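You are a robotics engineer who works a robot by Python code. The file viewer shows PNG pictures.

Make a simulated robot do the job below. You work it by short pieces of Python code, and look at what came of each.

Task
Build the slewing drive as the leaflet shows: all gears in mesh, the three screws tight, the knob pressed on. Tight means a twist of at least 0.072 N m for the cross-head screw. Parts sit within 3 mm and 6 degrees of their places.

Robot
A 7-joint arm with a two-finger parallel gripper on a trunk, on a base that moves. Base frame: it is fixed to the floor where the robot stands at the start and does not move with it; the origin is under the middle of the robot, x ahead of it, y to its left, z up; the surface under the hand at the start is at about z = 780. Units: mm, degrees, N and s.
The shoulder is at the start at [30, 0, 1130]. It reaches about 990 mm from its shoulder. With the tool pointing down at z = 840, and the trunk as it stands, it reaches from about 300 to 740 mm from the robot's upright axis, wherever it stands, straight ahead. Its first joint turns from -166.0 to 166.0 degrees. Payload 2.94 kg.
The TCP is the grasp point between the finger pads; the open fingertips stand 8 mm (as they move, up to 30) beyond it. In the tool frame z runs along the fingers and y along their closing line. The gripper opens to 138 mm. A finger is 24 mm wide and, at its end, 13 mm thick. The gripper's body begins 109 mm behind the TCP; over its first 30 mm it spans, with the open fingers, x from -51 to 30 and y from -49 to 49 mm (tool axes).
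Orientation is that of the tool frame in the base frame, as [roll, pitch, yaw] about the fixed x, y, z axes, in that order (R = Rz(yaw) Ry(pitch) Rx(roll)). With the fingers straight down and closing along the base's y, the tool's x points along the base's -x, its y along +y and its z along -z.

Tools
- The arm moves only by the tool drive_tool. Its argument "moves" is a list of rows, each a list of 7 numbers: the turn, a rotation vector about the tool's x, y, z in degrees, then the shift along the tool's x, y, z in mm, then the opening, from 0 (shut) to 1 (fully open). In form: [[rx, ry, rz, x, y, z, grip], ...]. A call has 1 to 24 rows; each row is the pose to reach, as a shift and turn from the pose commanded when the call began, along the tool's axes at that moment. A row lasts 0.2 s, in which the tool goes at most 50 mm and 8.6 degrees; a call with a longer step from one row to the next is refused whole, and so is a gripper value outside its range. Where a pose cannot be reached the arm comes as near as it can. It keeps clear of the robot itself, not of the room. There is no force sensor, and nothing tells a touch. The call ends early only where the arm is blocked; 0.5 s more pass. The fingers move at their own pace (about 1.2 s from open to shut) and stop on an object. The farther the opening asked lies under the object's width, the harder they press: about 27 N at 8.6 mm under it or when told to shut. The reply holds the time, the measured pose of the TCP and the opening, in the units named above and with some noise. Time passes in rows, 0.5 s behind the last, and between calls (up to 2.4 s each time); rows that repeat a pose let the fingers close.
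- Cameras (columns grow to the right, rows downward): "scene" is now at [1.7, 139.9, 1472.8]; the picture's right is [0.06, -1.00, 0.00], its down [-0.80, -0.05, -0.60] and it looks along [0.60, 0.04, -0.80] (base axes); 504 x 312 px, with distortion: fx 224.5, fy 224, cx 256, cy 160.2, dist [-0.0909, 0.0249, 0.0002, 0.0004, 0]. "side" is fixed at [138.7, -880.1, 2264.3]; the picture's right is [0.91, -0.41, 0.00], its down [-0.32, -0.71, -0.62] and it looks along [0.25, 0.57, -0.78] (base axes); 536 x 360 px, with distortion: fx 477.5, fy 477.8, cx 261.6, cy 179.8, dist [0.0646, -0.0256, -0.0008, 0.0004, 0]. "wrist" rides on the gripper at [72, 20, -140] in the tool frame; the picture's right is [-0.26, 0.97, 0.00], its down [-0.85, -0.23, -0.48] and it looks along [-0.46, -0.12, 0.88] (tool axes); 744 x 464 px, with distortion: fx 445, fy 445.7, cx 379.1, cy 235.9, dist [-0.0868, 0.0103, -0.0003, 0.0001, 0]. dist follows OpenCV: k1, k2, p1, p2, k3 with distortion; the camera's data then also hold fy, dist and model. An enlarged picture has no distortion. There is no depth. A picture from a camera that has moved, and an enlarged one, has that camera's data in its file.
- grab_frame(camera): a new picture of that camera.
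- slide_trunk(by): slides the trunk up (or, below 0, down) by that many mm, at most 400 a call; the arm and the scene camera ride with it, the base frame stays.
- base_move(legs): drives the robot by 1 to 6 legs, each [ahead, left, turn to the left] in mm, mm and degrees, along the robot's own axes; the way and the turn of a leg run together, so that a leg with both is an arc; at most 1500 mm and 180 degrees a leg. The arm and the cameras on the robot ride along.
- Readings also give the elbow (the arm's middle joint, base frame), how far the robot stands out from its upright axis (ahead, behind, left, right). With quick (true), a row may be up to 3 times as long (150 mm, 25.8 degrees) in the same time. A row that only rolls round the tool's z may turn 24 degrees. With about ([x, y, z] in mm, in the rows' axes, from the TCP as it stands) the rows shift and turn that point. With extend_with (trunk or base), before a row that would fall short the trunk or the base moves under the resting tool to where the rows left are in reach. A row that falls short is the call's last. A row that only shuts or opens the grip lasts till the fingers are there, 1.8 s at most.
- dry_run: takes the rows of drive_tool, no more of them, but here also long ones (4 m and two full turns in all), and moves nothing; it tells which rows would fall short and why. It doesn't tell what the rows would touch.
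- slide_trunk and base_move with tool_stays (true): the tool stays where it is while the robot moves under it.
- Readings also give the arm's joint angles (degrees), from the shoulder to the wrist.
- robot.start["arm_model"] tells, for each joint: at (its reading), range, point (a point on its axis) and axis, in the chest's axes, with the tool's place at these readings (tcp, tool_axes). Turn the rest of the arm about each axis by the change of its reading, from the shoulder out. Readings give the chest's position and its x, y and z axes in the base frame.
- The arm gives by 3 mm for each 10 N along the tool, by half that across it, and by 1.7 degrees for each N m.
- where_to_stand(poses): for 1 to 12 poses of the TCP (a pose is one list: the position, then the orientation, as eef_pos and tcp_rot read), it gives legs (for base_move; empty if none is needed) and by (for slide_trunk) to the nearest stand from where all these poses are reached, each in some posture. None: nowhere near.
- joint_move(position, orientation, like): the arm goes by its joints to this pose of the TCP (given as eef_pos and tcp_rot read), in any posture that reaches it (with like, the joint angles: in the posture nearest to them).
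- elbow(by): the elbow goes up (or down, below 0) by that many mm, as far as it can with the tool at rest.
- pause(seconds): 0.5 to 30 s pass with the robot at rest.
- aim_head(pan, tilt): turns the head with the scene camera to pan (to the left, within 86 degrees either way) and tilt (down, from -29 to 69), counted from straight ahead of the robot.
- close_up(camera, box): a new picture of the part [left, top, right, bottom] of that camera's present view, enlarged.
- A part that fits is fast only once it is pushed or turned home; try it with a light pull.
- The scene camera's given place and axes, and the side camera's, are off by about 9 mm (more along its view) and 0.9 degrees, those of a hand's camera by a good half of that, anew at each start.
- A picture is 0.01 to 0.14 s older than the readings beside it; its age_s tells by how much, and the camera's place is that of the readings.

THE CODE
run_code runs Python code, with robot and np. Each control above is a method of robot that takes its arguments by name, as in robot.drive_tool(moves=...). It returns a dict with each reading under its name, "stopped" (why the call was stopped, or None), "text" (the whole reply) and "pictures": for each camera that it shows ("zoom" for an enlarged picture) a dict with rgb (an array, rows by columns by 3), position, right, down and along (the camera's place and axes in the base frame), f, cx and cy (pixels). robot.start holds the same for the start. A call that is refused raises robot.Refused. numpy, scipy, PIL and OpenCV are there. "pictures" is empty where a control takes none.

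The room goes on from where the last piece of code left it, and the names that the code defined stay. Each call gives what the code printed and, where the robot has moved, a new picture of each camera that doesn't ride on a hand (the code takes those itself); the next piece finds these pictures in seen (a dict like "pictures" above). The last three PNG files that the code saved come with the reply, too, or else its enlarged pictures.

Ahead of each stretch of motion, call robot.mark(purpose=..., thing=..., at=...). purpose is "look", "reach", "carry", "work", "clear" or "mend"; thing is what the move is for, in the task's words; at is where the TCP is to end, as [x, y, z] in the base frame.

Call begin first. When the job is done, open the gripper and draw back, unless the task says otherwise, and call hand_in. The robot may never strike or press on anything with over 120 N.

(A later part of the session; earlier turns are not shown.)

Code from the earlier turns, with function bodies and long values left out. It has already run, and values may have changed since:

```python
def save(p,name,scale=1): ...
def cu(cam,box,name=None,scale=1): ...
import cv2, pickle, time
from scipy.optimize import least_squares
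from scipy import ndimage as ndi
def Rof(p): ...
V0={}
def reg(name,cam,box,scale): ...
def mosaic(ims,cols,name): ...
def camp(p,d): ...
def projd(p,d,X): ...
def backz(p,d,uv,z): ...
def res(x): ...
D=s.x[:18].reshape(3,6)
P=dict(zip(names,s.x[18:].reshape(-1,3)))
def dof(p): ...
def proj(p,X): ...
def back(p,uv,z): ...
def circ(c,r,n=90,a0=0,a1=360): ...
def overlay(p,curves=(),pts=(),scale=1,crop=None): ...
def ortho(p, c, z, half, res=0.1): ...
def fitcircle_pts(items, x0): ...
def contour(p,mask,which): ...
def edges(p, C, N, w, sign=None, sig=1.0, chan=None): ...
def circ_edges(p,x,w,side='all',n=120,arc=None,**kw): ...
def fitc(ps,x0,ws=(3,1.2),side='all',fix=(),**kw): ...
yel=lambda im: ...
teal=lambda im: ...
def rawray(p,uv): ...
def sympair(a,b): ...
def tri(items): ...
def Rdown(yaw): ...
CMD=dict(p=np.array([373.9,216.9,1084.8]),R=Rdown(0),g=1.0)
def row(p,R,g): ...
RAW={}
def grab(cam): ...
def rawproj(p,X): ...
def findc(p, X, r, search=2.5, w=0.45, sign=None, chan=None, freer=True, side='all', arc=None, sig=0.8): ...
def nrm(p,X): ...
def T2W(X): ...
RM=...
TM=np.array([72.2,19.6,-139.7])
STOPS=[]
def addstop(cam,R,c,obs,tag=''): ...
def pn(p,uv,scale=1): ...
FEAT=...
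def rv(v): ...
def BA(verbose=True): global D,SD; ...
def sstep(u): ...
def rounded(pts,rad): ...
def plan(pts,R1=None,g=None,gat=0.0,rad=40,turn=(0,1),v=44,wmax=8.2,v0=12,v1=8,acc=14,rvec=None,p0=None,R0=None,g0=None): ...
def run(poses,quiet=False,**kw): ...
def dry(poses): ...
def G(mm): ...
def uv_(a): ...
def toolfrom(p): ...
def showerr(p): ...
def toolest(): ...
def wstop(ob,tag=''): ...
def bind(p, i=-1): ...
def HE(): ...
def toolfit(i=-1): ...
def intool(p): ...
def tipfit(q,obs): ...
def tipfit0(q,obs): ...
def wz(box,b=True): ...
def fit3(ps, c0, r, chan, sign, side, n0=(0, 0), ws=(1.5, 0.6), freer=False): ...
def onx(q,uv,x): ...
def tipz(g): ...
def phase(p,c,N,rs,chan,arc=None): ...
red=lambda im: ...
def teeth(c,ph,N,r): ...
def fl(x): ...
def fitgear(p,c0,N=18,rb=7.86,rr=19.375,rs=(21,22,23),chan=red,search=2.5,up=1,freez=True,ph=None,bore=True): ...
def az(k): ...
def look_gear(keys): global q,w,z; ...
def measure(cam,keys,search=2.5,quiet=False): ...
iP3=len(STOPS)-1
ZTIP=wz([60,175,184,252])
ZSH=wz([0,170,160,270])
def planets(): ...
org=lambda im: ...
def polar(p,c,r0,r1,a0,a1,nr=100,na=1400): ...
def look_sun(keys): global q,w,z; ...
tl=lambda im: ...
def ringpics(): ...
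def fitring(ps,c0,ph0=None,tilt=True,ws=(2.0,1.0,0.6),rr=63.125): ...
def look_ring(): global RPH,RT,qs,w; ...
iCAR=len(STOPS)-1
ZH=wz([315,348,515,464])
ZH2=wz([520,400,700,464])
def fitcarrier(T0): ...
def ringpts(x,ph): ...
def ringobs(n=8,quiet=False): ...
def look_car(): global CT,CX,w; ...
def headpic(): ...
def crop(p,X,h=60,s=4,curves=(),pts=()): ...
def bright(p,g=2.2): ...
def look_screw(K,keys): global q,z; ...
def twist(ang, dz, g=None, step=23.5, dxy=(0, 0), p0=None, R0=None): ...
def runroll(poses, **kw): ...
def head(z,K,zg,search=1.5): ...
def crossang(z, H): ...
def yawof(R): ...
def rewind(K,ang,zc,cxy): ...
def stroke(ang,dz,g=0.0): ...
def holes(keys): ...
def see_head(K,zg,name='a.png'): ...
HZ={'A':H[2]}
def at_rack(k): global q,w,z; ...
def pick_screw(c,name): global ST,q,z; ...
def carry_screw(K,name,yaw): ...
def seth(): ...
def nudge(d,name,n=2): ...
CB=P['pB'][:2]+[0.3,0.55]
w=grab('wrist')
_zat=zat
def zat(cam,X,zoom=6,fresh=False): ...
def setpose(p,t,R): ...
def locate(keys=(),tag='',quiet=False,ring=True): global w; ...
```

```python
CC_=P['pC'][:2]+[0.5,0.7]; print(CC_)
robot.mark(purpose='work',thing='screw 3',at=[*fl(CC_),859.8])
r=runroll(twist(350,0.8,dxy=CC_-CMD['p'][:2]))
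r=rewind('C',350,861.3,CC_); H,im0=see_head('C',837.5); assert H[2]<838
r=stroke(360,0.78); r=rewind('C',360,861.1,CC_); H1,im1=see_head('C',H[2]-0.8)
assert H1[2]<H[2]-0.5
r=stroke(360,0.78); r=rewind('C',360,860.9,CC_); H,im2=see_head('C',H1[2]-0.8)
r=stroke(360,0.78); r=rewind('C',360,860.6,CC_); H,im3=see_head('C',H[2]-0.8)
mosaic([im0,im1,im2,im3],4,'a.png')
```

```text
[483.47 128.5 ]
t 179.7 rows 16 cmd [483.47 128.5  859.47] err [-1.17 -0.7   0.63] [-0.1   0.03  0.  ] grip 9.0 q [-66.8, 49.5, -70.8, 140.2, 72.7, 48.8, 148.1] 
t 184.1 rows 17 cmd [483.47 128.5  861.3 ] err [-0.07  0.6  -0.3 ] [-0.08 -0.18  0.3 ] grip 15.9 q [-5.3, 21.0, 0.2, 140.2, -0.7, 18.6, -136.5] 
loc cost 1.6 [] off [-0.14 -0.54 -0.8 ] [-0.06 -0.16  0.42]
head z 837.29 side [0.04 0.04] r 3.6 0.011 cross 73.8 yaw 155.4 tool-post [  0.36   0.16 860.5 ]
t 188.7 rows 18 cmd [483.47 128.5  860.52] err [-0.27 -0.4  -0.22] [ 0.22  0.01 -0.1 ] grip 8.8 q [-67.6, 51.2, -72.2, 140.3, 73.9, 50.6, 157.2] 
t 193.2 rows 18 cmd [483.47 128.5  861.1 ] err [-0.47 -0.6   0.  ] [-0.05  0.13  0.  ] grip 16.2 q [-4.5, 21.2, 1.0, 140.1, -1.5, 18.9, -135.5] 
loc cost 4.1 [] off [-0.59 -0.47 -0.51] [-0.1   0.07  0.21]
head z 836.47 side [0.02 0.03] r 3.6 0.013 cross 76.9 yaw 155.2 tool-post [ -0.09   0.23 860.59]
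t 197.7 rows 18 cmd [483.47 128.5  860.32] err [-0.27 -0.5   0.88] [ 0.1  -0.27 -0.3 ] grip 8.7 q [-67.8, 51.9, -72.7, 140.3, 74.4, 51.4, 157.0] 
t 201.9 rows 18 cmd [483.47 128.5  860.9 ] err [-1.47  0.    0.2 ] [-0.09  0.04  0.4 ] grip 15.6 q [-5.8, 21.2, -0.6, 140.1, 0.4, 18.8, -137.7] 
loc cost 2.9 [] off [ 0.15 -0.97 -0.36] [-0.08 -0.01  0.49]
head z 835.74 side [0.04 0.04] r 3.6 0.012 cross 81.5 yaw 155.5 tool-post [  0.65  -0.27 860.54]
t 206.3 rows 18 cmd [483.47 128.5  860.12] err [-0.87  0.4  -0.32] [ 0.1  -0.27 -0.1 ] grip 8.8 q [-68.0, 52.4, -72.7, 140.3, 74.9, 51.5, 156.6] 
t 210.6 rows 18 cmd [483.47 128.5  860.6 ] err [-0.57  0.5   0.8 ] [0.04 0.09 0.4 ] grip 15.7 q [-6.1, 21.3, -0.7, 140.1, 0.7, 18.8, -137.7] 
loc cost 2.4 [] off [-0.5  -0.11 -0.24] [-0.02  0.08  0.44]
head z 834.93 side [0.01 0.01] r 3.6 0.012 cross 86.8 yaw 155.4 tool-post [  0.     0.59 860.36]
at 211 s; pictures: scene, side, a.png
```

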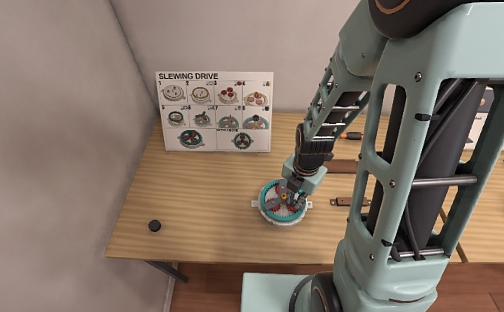

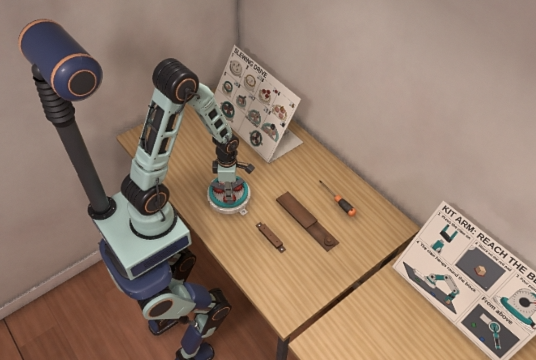

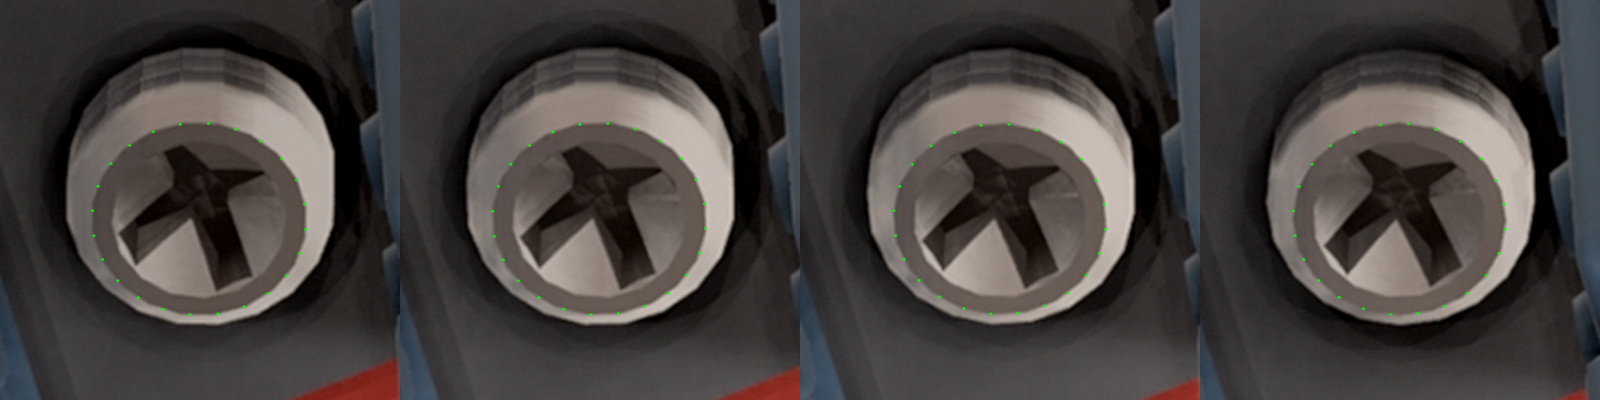

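```python
robot.mark(purpose='work',thing='screw 3',at=[*fl(CC_),859.9])
r=runroll([(CMD['p'],CMD['R'],0.0)]); za=headpic(); t,R=locate()
r=runroll(twist(250,0.6,0.0)); zb=headpic(); t,R=locate()
mosaic([crop(bright(intool(z_),1.6),[0,0,27],100,2) for z_ in (za,zb)],2,'a.png')
```

```text
t 211.4 rows 1 cmd [483.47 128.5  860.6 ] err [ 0.73 -0.4   0.6 ] [0.04 0.09 0.4 ] grip 8.7 q [-5.9, 21.3, -0.6, 140.1, 0.7, 18.8, -137.9] 
loc cost 0.6 [] off [-0.09 -0.74 -0.35] [0.01 0.1  0.38]
t 214.3 rows 12 cmd [483.47 128.5  860.  ] err [ 0.73 -0.4   0.7 ] [ 0.02  0.2  -0.1 ] grip 8.7 q [-58.5, 37.7, -59.7, 140.0, 62.7, 36.6, 55.5] 
loc cost 0.6 [] off [-0.43 -0.51 -0.19] [ 0.05  0.19 -0.04]
at 214 s; pictures: scene, side, a.png
```

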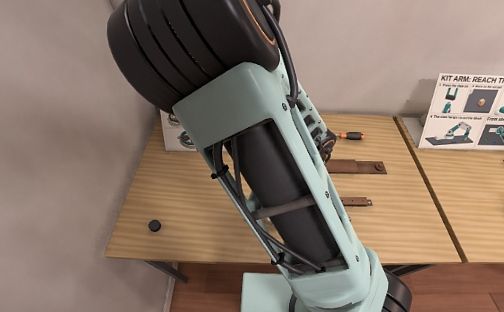

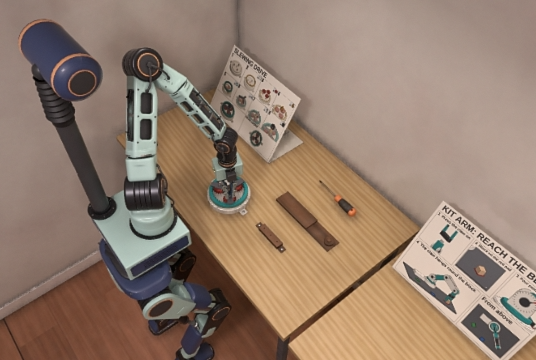

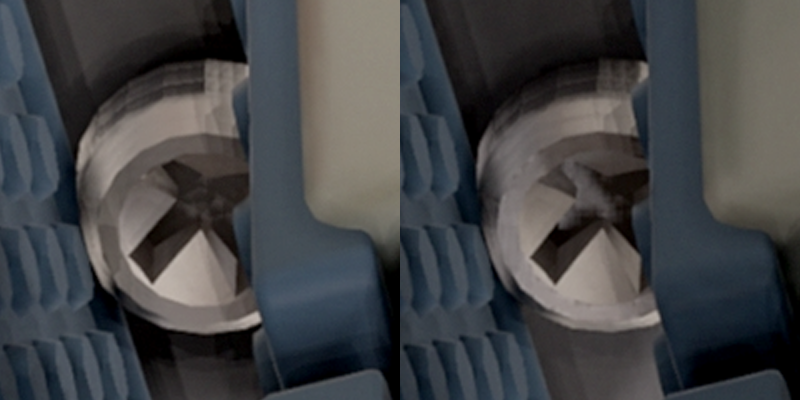

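```python
r=runroll(twist(50,0.1,0.0)); zc=headpic(); t,R=locate()
mosaic([crop(bright(intool(z_),1.6),[0,0,27],100,2) for z_ in (za,zb,zc)],3,'a.png')
```

```text
t 215.5 rows 4 cmd [483.47 128.5  859.9 ] err [ 0.03 -0.9   0.  ] [0.08 0.06 0.  ] grip 8.7 q [-64.1, 45.0, -67.2, 140.0, 69.5, 44.3, 100.1] 
loc cost 1.7 [] off [-0.29 -0.57 -0.28] [0.18 0.1  0.1 ]
at 215 s; pictures: scene, side, a.png
```

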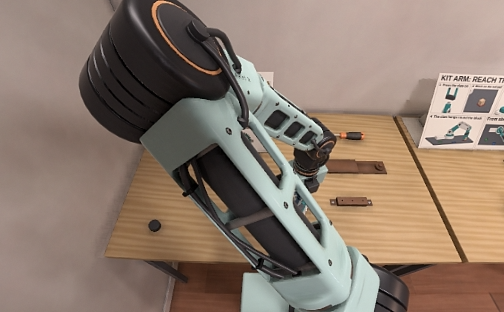

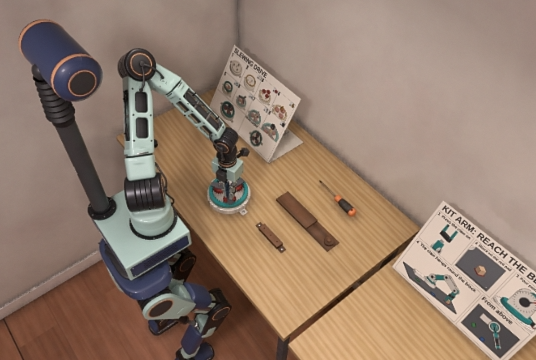

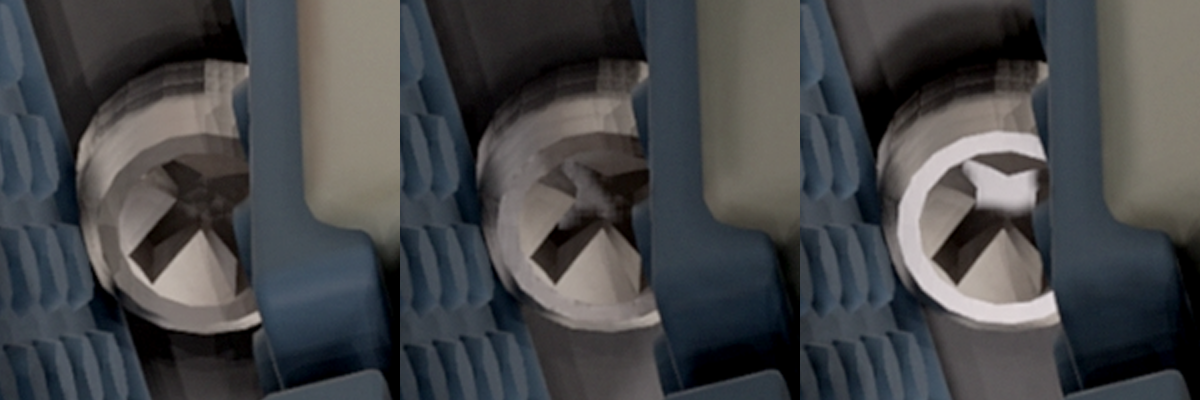

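```python
r=runroll(twist(60,0.1,0.0)); zd=headpic(); t,R=locate()
mosaic([crop(bright(intool(z_),1.6),[0,0,27],100,2) for z_ in (za,zc,zd)],3,'a.png')
```

```text
t 216.6 rows 4 cmd [483.47 128.5  859.8 ] err [-0.07 -0.9   0.  ] [ 0.09 -0.04 -0.3 ] grip 8.7 q [-67.8, 52.1, -72.6, 140.2, 74.4, 51.4, 157.1] 
loc cost 3.6 [] off [-0.22 -0.76 -0.3 ] [ 0.12 -0.08 -0.11]
at 217 s; pictures: scene, side, a.png
```

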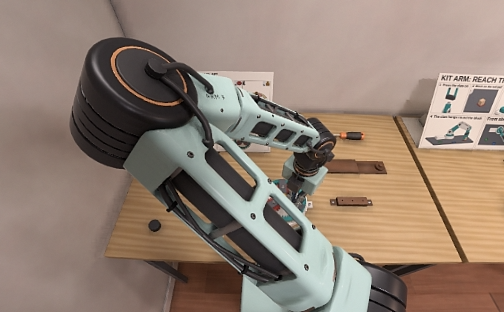

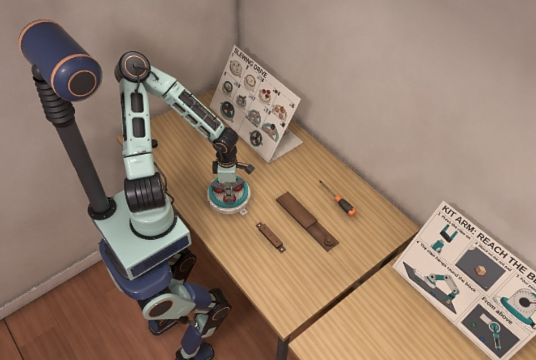

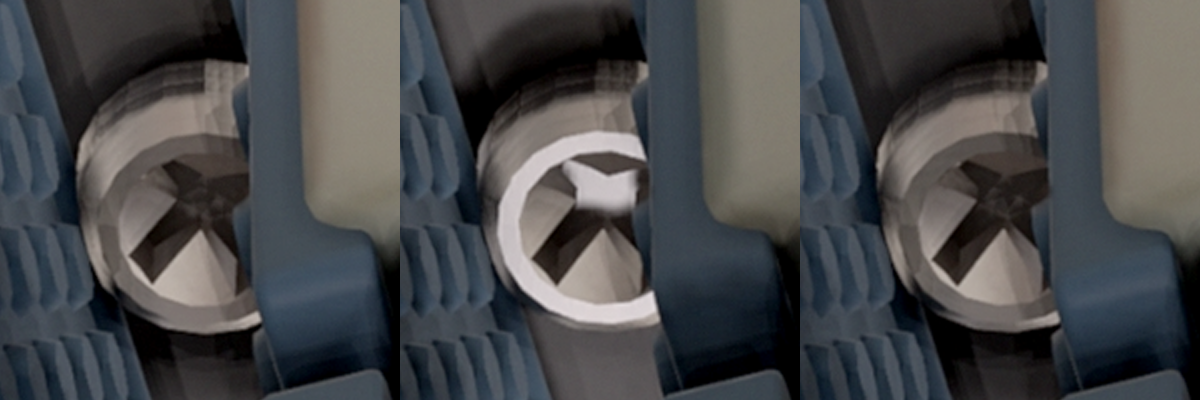

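```python
r=rewind('C',360,860.4,CC_); H,im3=see_head('C',834.1,None)
z=bind(headpic()); ax=P['pC'][:2]
zA=bind(zat('wrist',P['HA'])); XA=P['HA']
mosaic([crop(bright(z,2),H-[0,0,1.5],100,3,[circ([*ax,830.5],4.55,60)]),crop(bright(zA,2),XA-[0,0,1.5],100,3,[circ([*XA[:2],830.5],4.55,60),circ(XA,3.61,30)])],2,'a.png')
```

```text
t 220.8 rows 18 cmd [483.47 128.5  860.4 ] err [-0.17 -0.2   1.1 ] [-0.04 -0.09  0.3 ] grip 15.5 q [-7.2, 21.1, -2.0, 140.2, 1.8, 18.6, -139.0] 
loc cost 2.7 [] off [ 0.01 -1.22  0.06] [-0.07 -0.14  0.44]
head z 834.14 side [0.02 0.02] r 3.6 0.013 cross 1.3 yaw 155.4 tool-post [  0.51  -0.52 860.46]
at 221 s; pictures: scene, side, a.png
```

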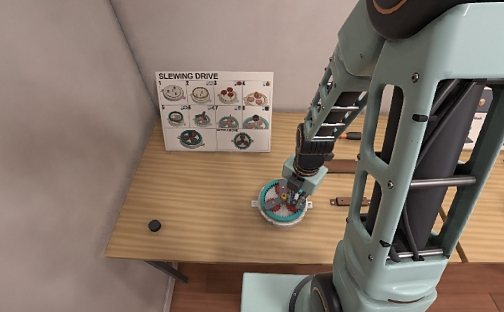

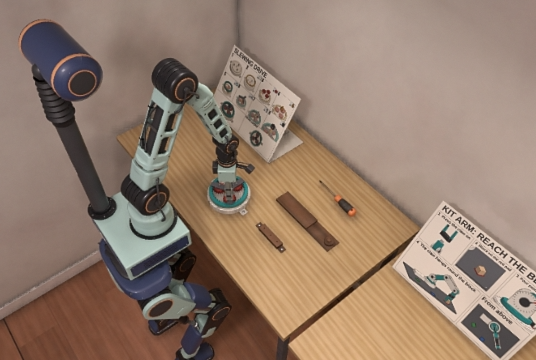

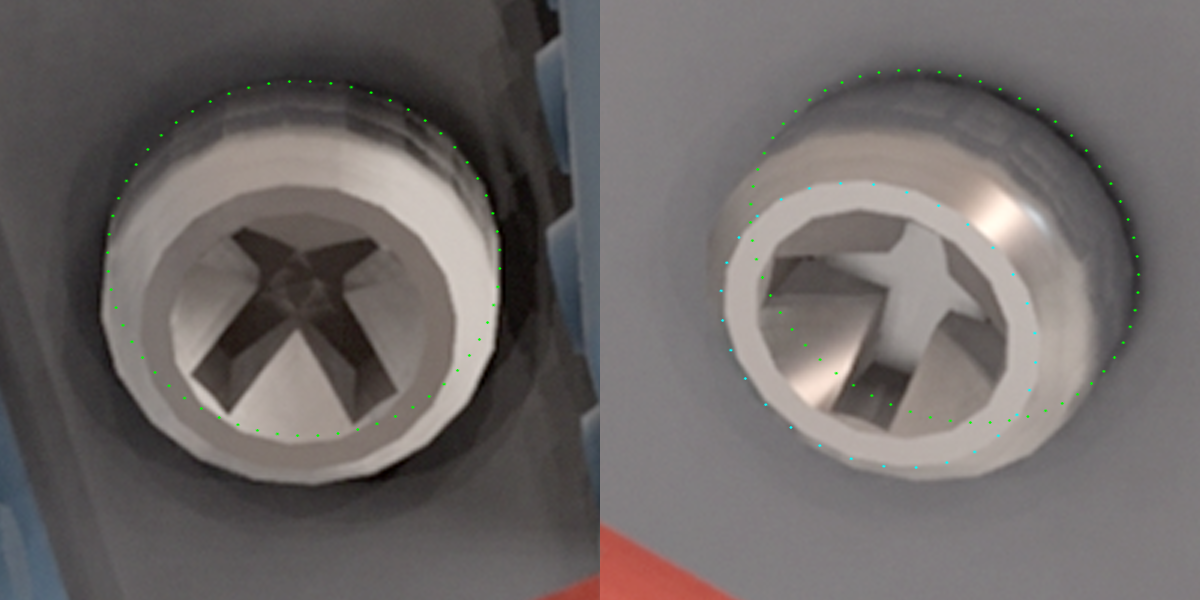

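```python
r=runroll([(CMD['p']+[0,0,-0.3],CMD['R'],0.0)]); za=headpic(); t,R=locate()
r=runroll(twist(60,0.2,0.0)); zb=headpic(); t,R=locate()
mosaic([crop(bright(intool(z_),1.6),[0,0,27],100,2) for z_ in (za,zb)],2,'a.png')
```

```text
t 221.3 rows 1 cmd [483.47 128.5  860.1 ] err [-0.07  0.2   1.3 ] [-0.04 -0.09  0.  ] grip 8.8 q [-7.3, 21.1, -2.1, 140.2, 2.0, 18.6, -138.8] 
loc cost 0.9 [] off [ 0.15 -0.86  0.33] [-0.07 -0.13  0.01]
t 222.6 rows 4 cmd [483.47 128.5  859.9 ] err [-0.37  0.1   1.4 ] [ 0.21 -0.08 -0.2 ] grip 8.8 q [-21.1, 21.9, -17.1, 140.3, 19.3, 19.6, -95.2] 
loc cost 2.3 [] off [-0.4  -1.17  0.41] [ 0.16 -0.12 -0.12]
at 223 s; pictures: scene, side, a.png
```

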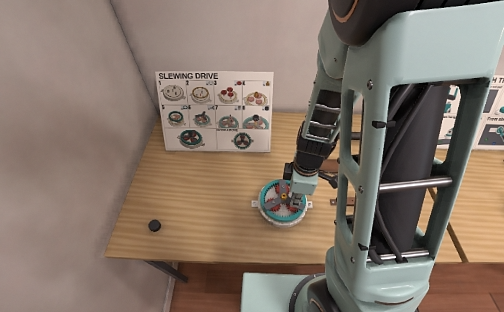

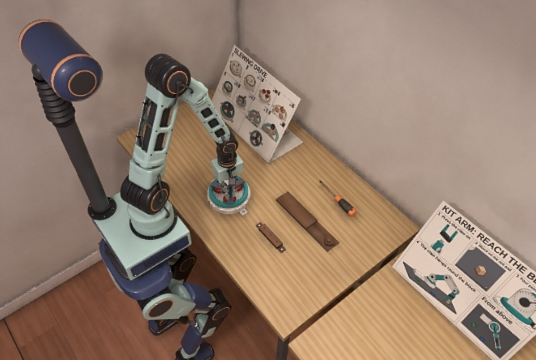

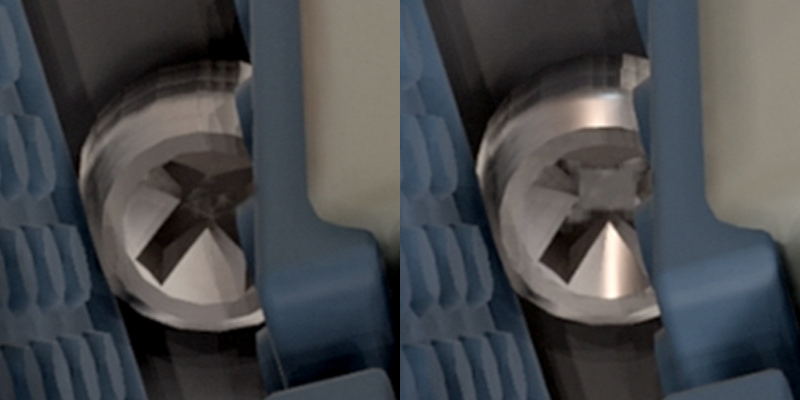

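```python
r=runroll(twist(70,0.4,0.0)); zc=headpic(); t,R=locate()
mosaic([crop(bright(intool(z_),1.6),[0,0,27],100,2) for z_ in (za,zb,zc)],3,'a.png')
```

```text
t 223.7 rows 4 cmd [483.47 128.5  859.5 ] err [-0.67 -0.9   0.7 ] [ 0.1   0.27 -0.3 ] grip 8.8 q [-37.1, 25.4, -34.7, 139.9, 38.1, 23.6, -42.7] 
loc cost 1.6 [] off [-0.65 -0.92  0.55] [ 0.07  0.24 -0.21]
at 224 s; pictures: scene, side, a.png
```

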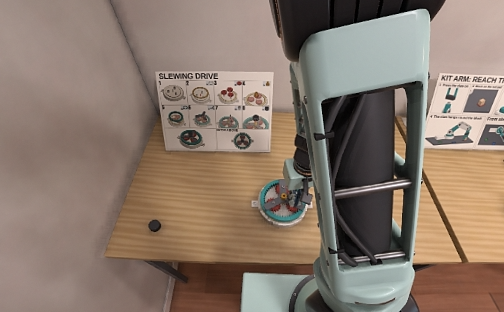

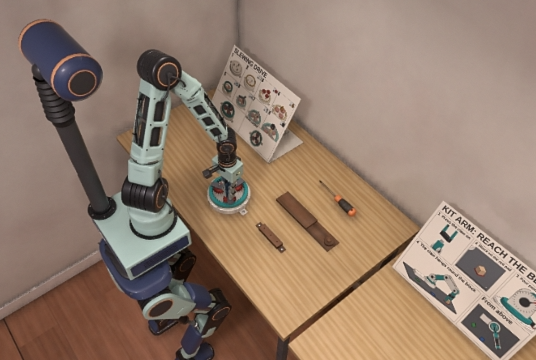

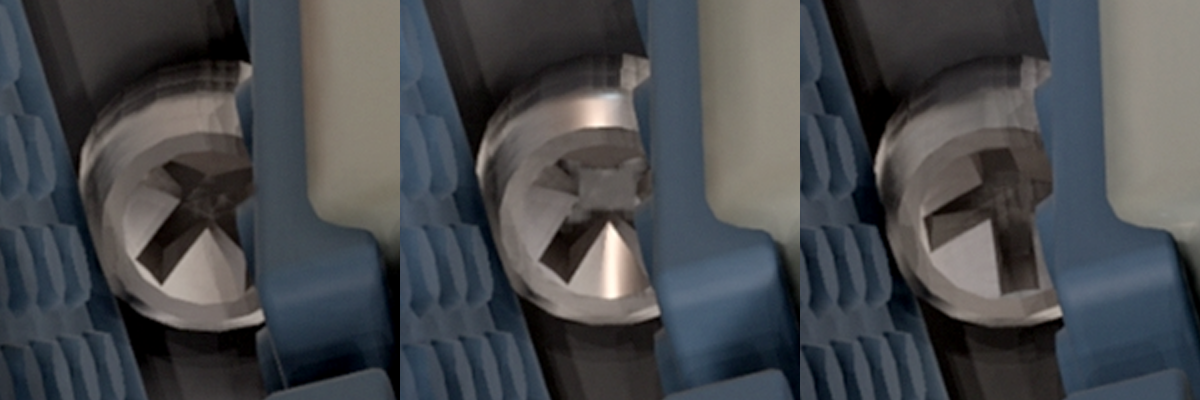

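```python
robot.mark(purpose='clear',thing='screw 3',at=fl(CMD['p']+[0,0,0.6]))
r=run([(CMD['p']+[0,0,0.6],CMD['R'],G(16))]); H,imC=see_head('C',833.95,None); HZ['C']=H[2]; P['HC']=np.array([*P['pC'][:2],H[2]]); FEAT['HC']=(3.61,None)
CA=np.array([529.7,173.6]); p0=CMD['p']; tg=np.array([*CA,860.6]); y0=yawof(CMD['R'])
pl=plan([[*p0[:2],884],[*tg[:2],884],tg],Rdown(160),rad=12,turn=(0.1,0.8),v=16,v0=10,v1=2.5,acc=6,rvec=[0,0,-(160-y0)],wmax=20); print(len(pl))
robot.mark(purpose='reach',thing='screw 1',at=fl(tg))
r=runroll(pl,quick=True); H,imA=see_head('A',835.06,None)
mosaic([imC,imA],2,'a.png')
```

```text
t 224.2 rows 1 cmd [483.47 128.5  860.1 ] err [-0.97 -0.8   0.5 ] [ 0.1   0.27 -0.2 ] grip 15.5 q [-37.2, 25.3, -34.8, 140.0, 38.0, 23.6, -42.7] chest z 1130.5 
loc cost 0.5 [] off [-0.93 -0.88  0.37] [ 0.08  0.25 -0.16]
head z 834.72 side [ 0.01 -0.04] r 3.77 0.061 cross 22.7 yaw 24.8 tool-post [ -0.43  -0.18 860.47]
11
t 226.7 rows 11 cmd [529.7 173.6 860.6] err [ 0.9 -0.2  1. ] [-0.07 -0.19  0.1 ] grip 16.0 q [-14.0, 26.3, -4.7, 129.4, 4.7, 24.3, -141.7] 
loc cost 1.0 [] off [ 0.68 -1.29  0.41] [-0.07 -0.23  0.01]
head z 834.83 side [-0.02 -0.03] r 3.59 0.012 cross 31.9 yaw 160.0 tool-post [  0.83  -0.77 861.01]
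at 227 s; pictures: scene, side, a.png
```

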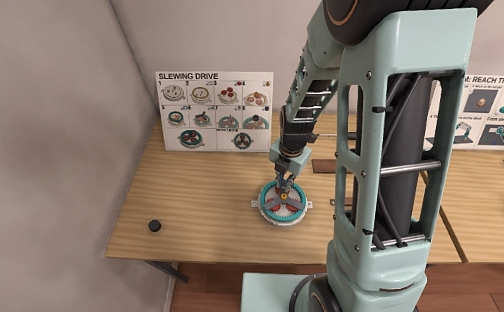

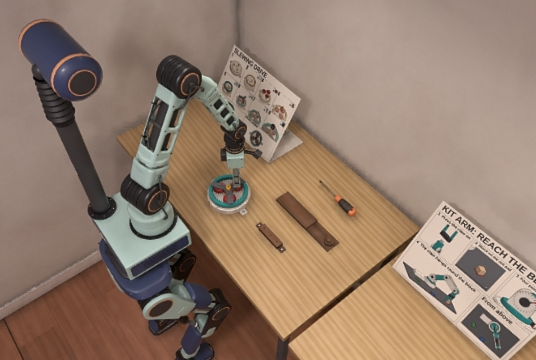

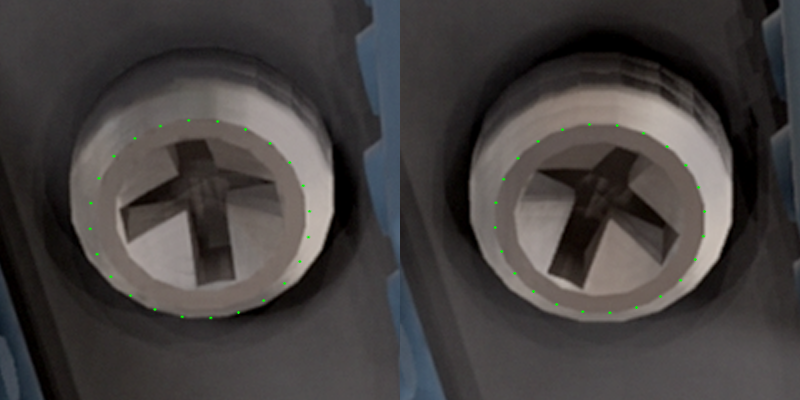

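```python
HZ['C']=833.97; P['HC'][2]=833.97
robot.mark(purpose='work',thing='screw 1',at=[*fl(CA),859.6])
pc=np.array([529.5,173.8,860.1])
r=runroll([(pc,CMD['R'],0.0)]+twist(300,0.6,0.0,p0=pc)); r=rewind('A',240,860.2,(529.6,173.6)); H,im1=see_head('A',834.3,None)
```

```text
t 230.6 rows 15 cmd [529.5 173.8 859.5] err [ 1.5 -0.4  0.6] [ 0.05 -0.22 -0.5 ] grip 9.1 q [-65.6, 52.3, -67.6, 129.5, 69.3, 51.4, 104.1] 
t 233.8 rows 13 cmd [529.6 173.6 860.2] err [-0.1 -0.9  0.4] [0.1  0.02 0.2 ] grip 15.8 q [-28.6, 27.9, -21.2, 129.4, 22.6, 26.1, -98.2] 
loc cost 0.6 [] off [-0.73 -1.07  0.09] [0.05 0.01 0.19]
head z 834.58 side [ 0.05 -0.01] r 3.76 0.054 cross 21.1 yaw 100.2 tool-post [ -0.68  -0.55 860.29]
at 234 s; pictures: scene, side, 1063_zoom.png, 1064_zoom.png, 1065_zoom.png
```

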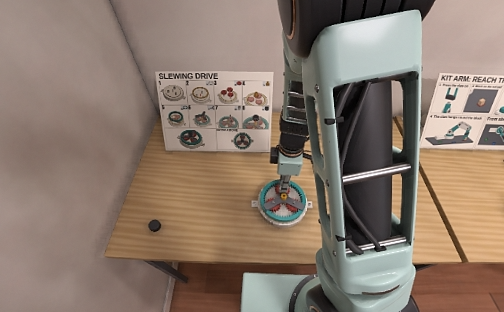

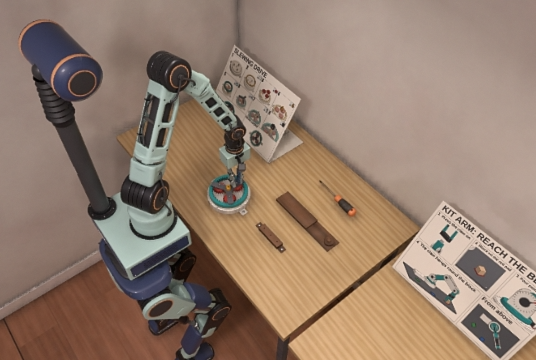

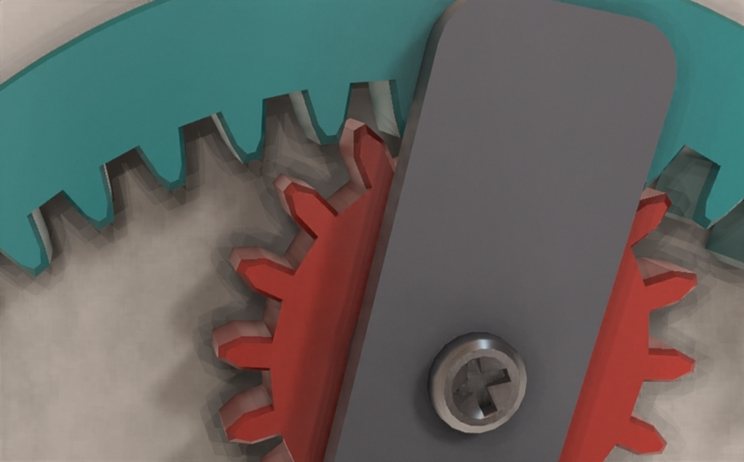

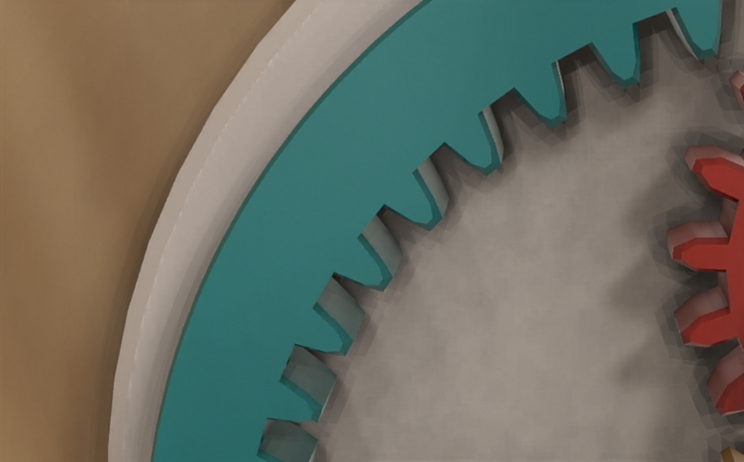

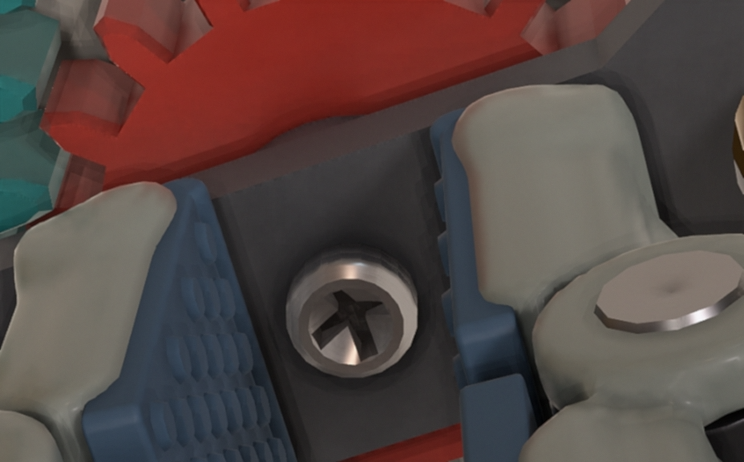

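```python
def head(z,K,zg,search=1.0):
    # height of the head's flat top from both edges of its ring, the axis being the post's
    ax=P['p'+K][:2]; best=None; im=cv2.GaussianBlur(z['rgb'].astype(np.float32).mean(2),(0,0),0.7); U=circ([0,0,0],1,120)
    c=camp(z,dof(z))[0]; u=(ax-c[:2])/np.linalg.norm(ax-c[:2]); v=np.array([-u[1],u[0]])
    def S(C,r_):
        uv=proj(z,C+r_*U); return ndi.map_coordinates(im,[uv[:,1],uv[:,0]],order=1,mode='nearest')
    for dz in np.arange(-1.2,1.21,0.04):
        for ds in np.arange(-0.24,0.25,0.04):
            C=np.array([*(ax+ds*v),zg+dz]); sc_=np.sqrt(np.abs(S(C,3.52)-S(C,3.68))).mean()+np.sqrt(np.abs(S(C,3.03)-S(C,2.87))).mean()-2*np.sqrt(np.abs(S(C,3.52)-S(C,3.03))).mean()
            if best is None or sc_>best[0]: best=(sc_,C)
    return best[1],np.r_[best[1],3.6],best[0]
z=bind(headpic()); H,x,e=head(z,'A',834.3); print(H,e); im1=crop(bright(z,1.6),H-[0,0,1.5],100,2,[circ(H,3.6,24),circ(H,2.95,24)])
r=runroll([(CMD['p']+[0.4,0.4,-0.3],CMD['R'],0.0)]); za=headpic()
r=runroll(twist(70,0.3,0.0)); zb=headpic()
mosaic([im1]+[crop(bright(intool(z_),1.6),[0,0,27],100,2) for z_ in (za,zb)],3,'a.png')
```

```text
[529.59 173.08 834.22] 4.2955995
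t 239.0 rows 1 cmd [530.  174.  859.9] err [-0.6  0.2 -0.2] [-0.1  -0.02 -0.1 ] grip 8.8 q [-28.9, 28.1, -21.3, 129.3, 22.5, 26.1, -97.8] 
t 240.2 rows 4 cmd [530.  174.  859.6] err [-0.4  0.2  0.3] [-0.01  0.22 -0.3 ] grip 8.8 q [-43.4, 32.3, -38.5, 129.2, 40.6, 31.0, -43.8]
at 240 s; pictures: scene, side, a.png
```

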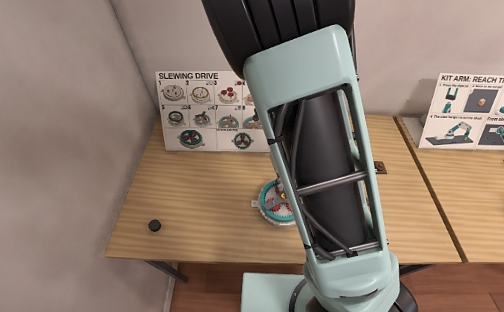

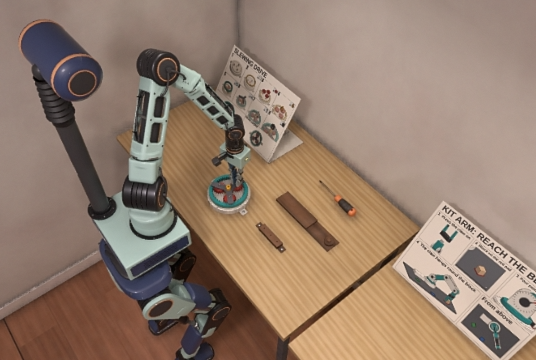

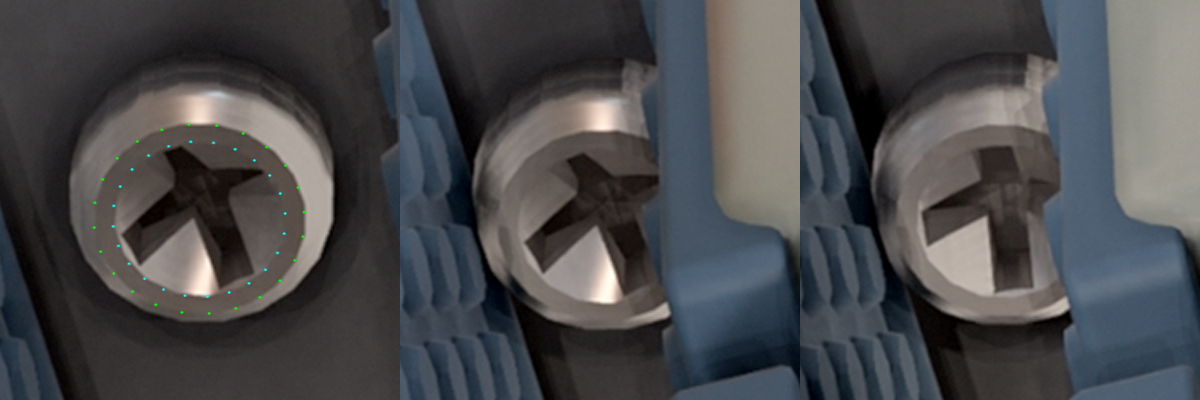

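```python
robot.mark(purpose='clear',thing='screw 1',at=fl(CMD['p']+[0,0,0.6]))
r=run([(CMD['p']+[0,0,0.6],CMD['R'],G(16))]); H,imA=see_head('A',834.1,None); HZ['A']=H[2]; P['HA'][2]=H[2]
p0=CMD['p']; tg=np.array([*CB,860.3]); y0=yawof(CMD['R'])
pl=plan([[*p0[:2],884],[*tg[:2],884],tg],Rdown(165),rad=12,turn=(0.1,0.8),v=16,v0=10,v1=2.5,acc=6,rvec=[0,0,-(165-y0)],wmax=20); print(len(pl))
robot.mark(purpose='reach',thing='screw 2',at=fl(tg))
r=runroll(pl,quick=True); H,imB=see_head('B',835.1,None)
robot.mark(purpose='work',thing='screw 2',at=[*fl(CB),859.6])
r=stroke(300,0.7); r=rewind('B',240,860.2,CB); H,im1=see_head('B',834.4,None)
mosaic([imA,imB,im1],3,'a.png')
```

```text
t 240.8 rows 1 cmd [530.  174.  860.2] err [-0.8  0.1  0.2] [0.04 0.14 0.2 ] grip 16.1 q [-43.4, 32.2, -38.4, 129.2, 40.5, 31.0, -44.1] chest z 1129.6 
loc cost 2.4 [] off [-0.54 -0.75  0.08] [0.11 0.14 0.32]
head z 834.34 side [-0.03  0.12] r 3.6 3.899 cross 27.1 yaw 30.3 tool-post [ -0.09   0.17 860.28]
11
t 243.3 rows 11 cmd [467.27 191.22 860.3 ] err [-0.67 -0.52  0.7 ] [-0.15 -0.17 -0.1 ] grip 16.1 q [-24.5, 22.3, -8.0, 138.3, 8.7, 19.6, -143.2] 
loc cost 2.6 [] off [ 0.1  -0.6   0.03] [-0.07 -0.2  -0.06]
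head z 835.14 side [0. 0.] r 3.6 5.153 cross 11.7 yaw 164.9 tool-post [  0.32  -0.14 860.33]
t 247.2 rows 15 cmd [467.27 191.22 859.6 ] err [-0.47 -0.42  0.1 ] [-0.14 -0.14 -0.2 ] grip 8.8 q [-77.1, 48.9, -69.5, 138.2, 71.1, 48.2, 101.8] 
t 250.4 rows 13 cmd [467.27 191.22 860.2 ] err [-0.57 -0.12  0.7 ] [0.07 0.12 0.4 ] grip 15.6 q [-37.5, 23.7, -22.4, 138.2, 24.7, 21.5, -98.9] 
loc cost 3.1 [] off [-0.07 -1.65  0.17] [0.02 0.07 0.3 ]
head z 834.4 side [-0.04  0.  ] r 3.6 4.271 cross 74.4 yaw 105.3 tool-post [  0.15  -1.19 860.37]
at 250 s; pictures: scene, side, a.png
```

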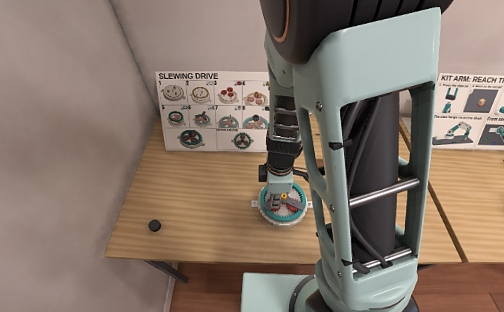

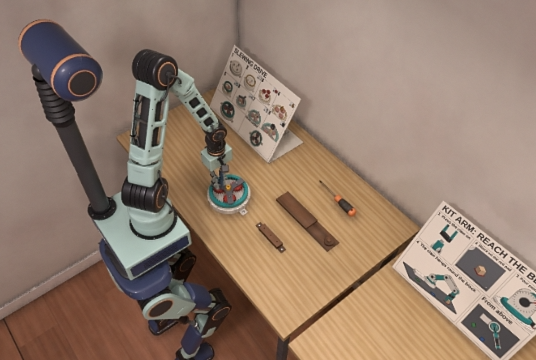

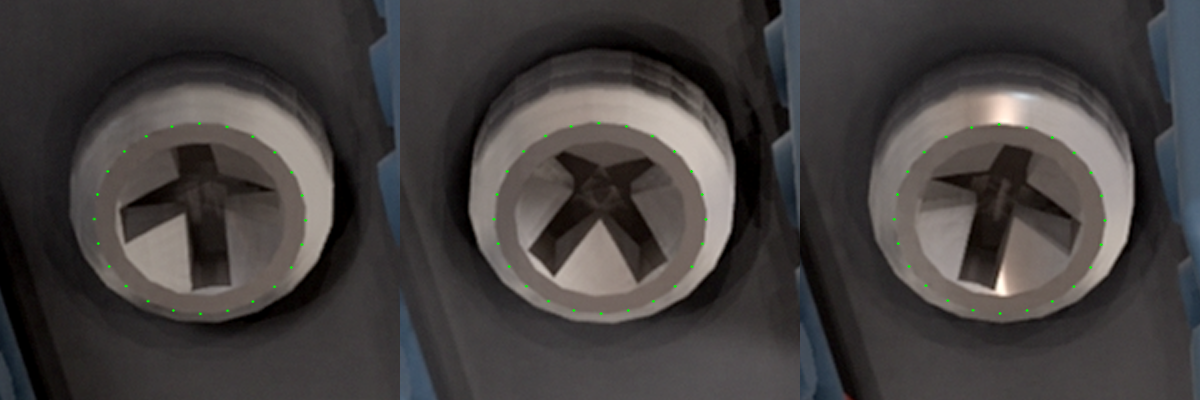

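```python
r=runroll([(CMD['p']+[0,0.3,-0.3],CMD['R'],0.0)]); za=headpic()
r=runroll(twist(160,0.4,0.0)); zb=headpic()
mosaic([crop(bright(intool(z_),1.6),[0,0,27],100,2) for z_ in (za,zb)],2,'a.png')
```

```text
t 250.9 rows 1 cmd [467.27 191.52 859.9 ] err [ 1.43 -1.02 -0.4 ] [0.07 0.12 0.  ] grip 8.7 q [-37.6, 23.8, -22.4, 138.2, 24.8, 21.5, -98.7] 
t 252.9 rows 8 cmd [467.27 191.52 859.5 ] err [-0.27  0.08  0.8 ] [ 0.   0.  -0.1] grip 8.7 q [-69.4, 38.3, -58.9, 138.1, 61.6, 37.1, 28.9]
at 253 s; pictures: scene, side, a.png
```

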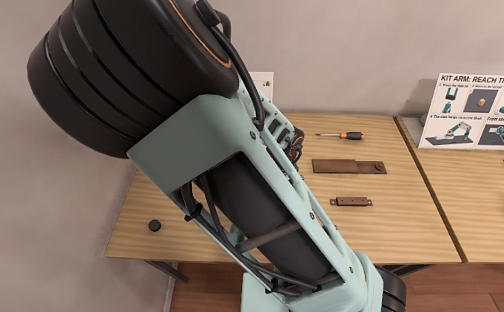

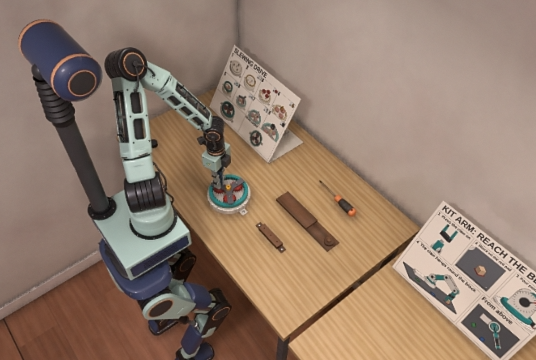

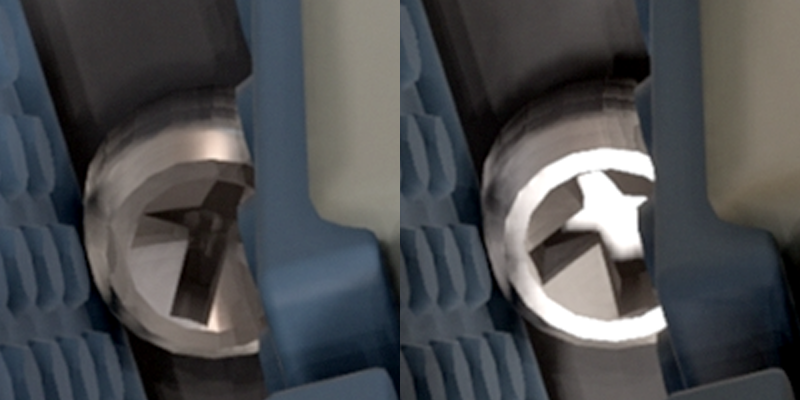

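```python
robot.mark(purpose='clear',thing='screw 2',at=fl(CMD['p']+[0,0,0.8]))
r=run([(CMD['p']+[0,0,0.8],CMD['R'],G(16))]); H,imB=see_head('B',834.1,None); HZ['B']=H[2]; P['HB'][2]=H[2]
for p,i in [(ZH,iCAR),(ZH2,iCAR),(ZTIP,iP3),(ZSH,iP3)]: bind(p,i)
grab('side'); grab('scene'); M=np.array([863,-8,792.]); sd1=zat('side',M); sc1=zat('scene',M)
tipX=tri([(ZTIP,np.array([519,648-464.])),(V0['s5'],np.array([167,169.])),(V0['d1'],(np.array([709,5.])+.5)/2-.5)]); print('tip',tipX)
hang=tri([(ZH,np.array([876-744,344.])),(V0['s5'],np.array([406,125.])),(V0['d3'],np.array([371,285.]))]); print('hang',hang)
# handle: silhouette in three views
def hmask(p):
    im=p['rgb'].astype(np.float32); R_,G_,B_=im[...,0],im[...,1],im[...,2]
    return ((R_>1.62*G_)&(R_>70))|((R_<1.32*B_)&(R_<125))
ims=[]
for p in [ZH,sd1,sc1]:
    im=p['rgb'].copy(); m=hmask(p); im[m^ndi.binary_erosion(m)]=(0,255,0); ims.append(im)
mosaic(ims+[bright(ZTIP,2)['rgb']],2,'a.png')
```

```text
t 253.4 rows 1 cmd [467.27 191.52 860.3 ] err [ 0.23 -0.12  0.5 ] [ 0.16  0.11 -0.1 ] grip 15.5 q [-69.2, 38.1, -58.9, 138.1, 61.6, 37.1, 28.6] chest z 1129.8 
loc cost 0.9 [] off [-0.36 -0.22 -0.18] [ 0.13  0.06 -0.  ]
head z 834.18 side [0. 0.] r 3.6 12.705 cross 35.8 yaw -55.0 tool-post [ -0.13   0.54 860.12]
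tip (array([847.58,  90.78, 783.14]), np.float64(0.6305941399575659))
hang (array([876.16, -96.94, 810.21]), np.float64(1.006944959607722))
at 253 s; pictures: scene, side, a.png
```

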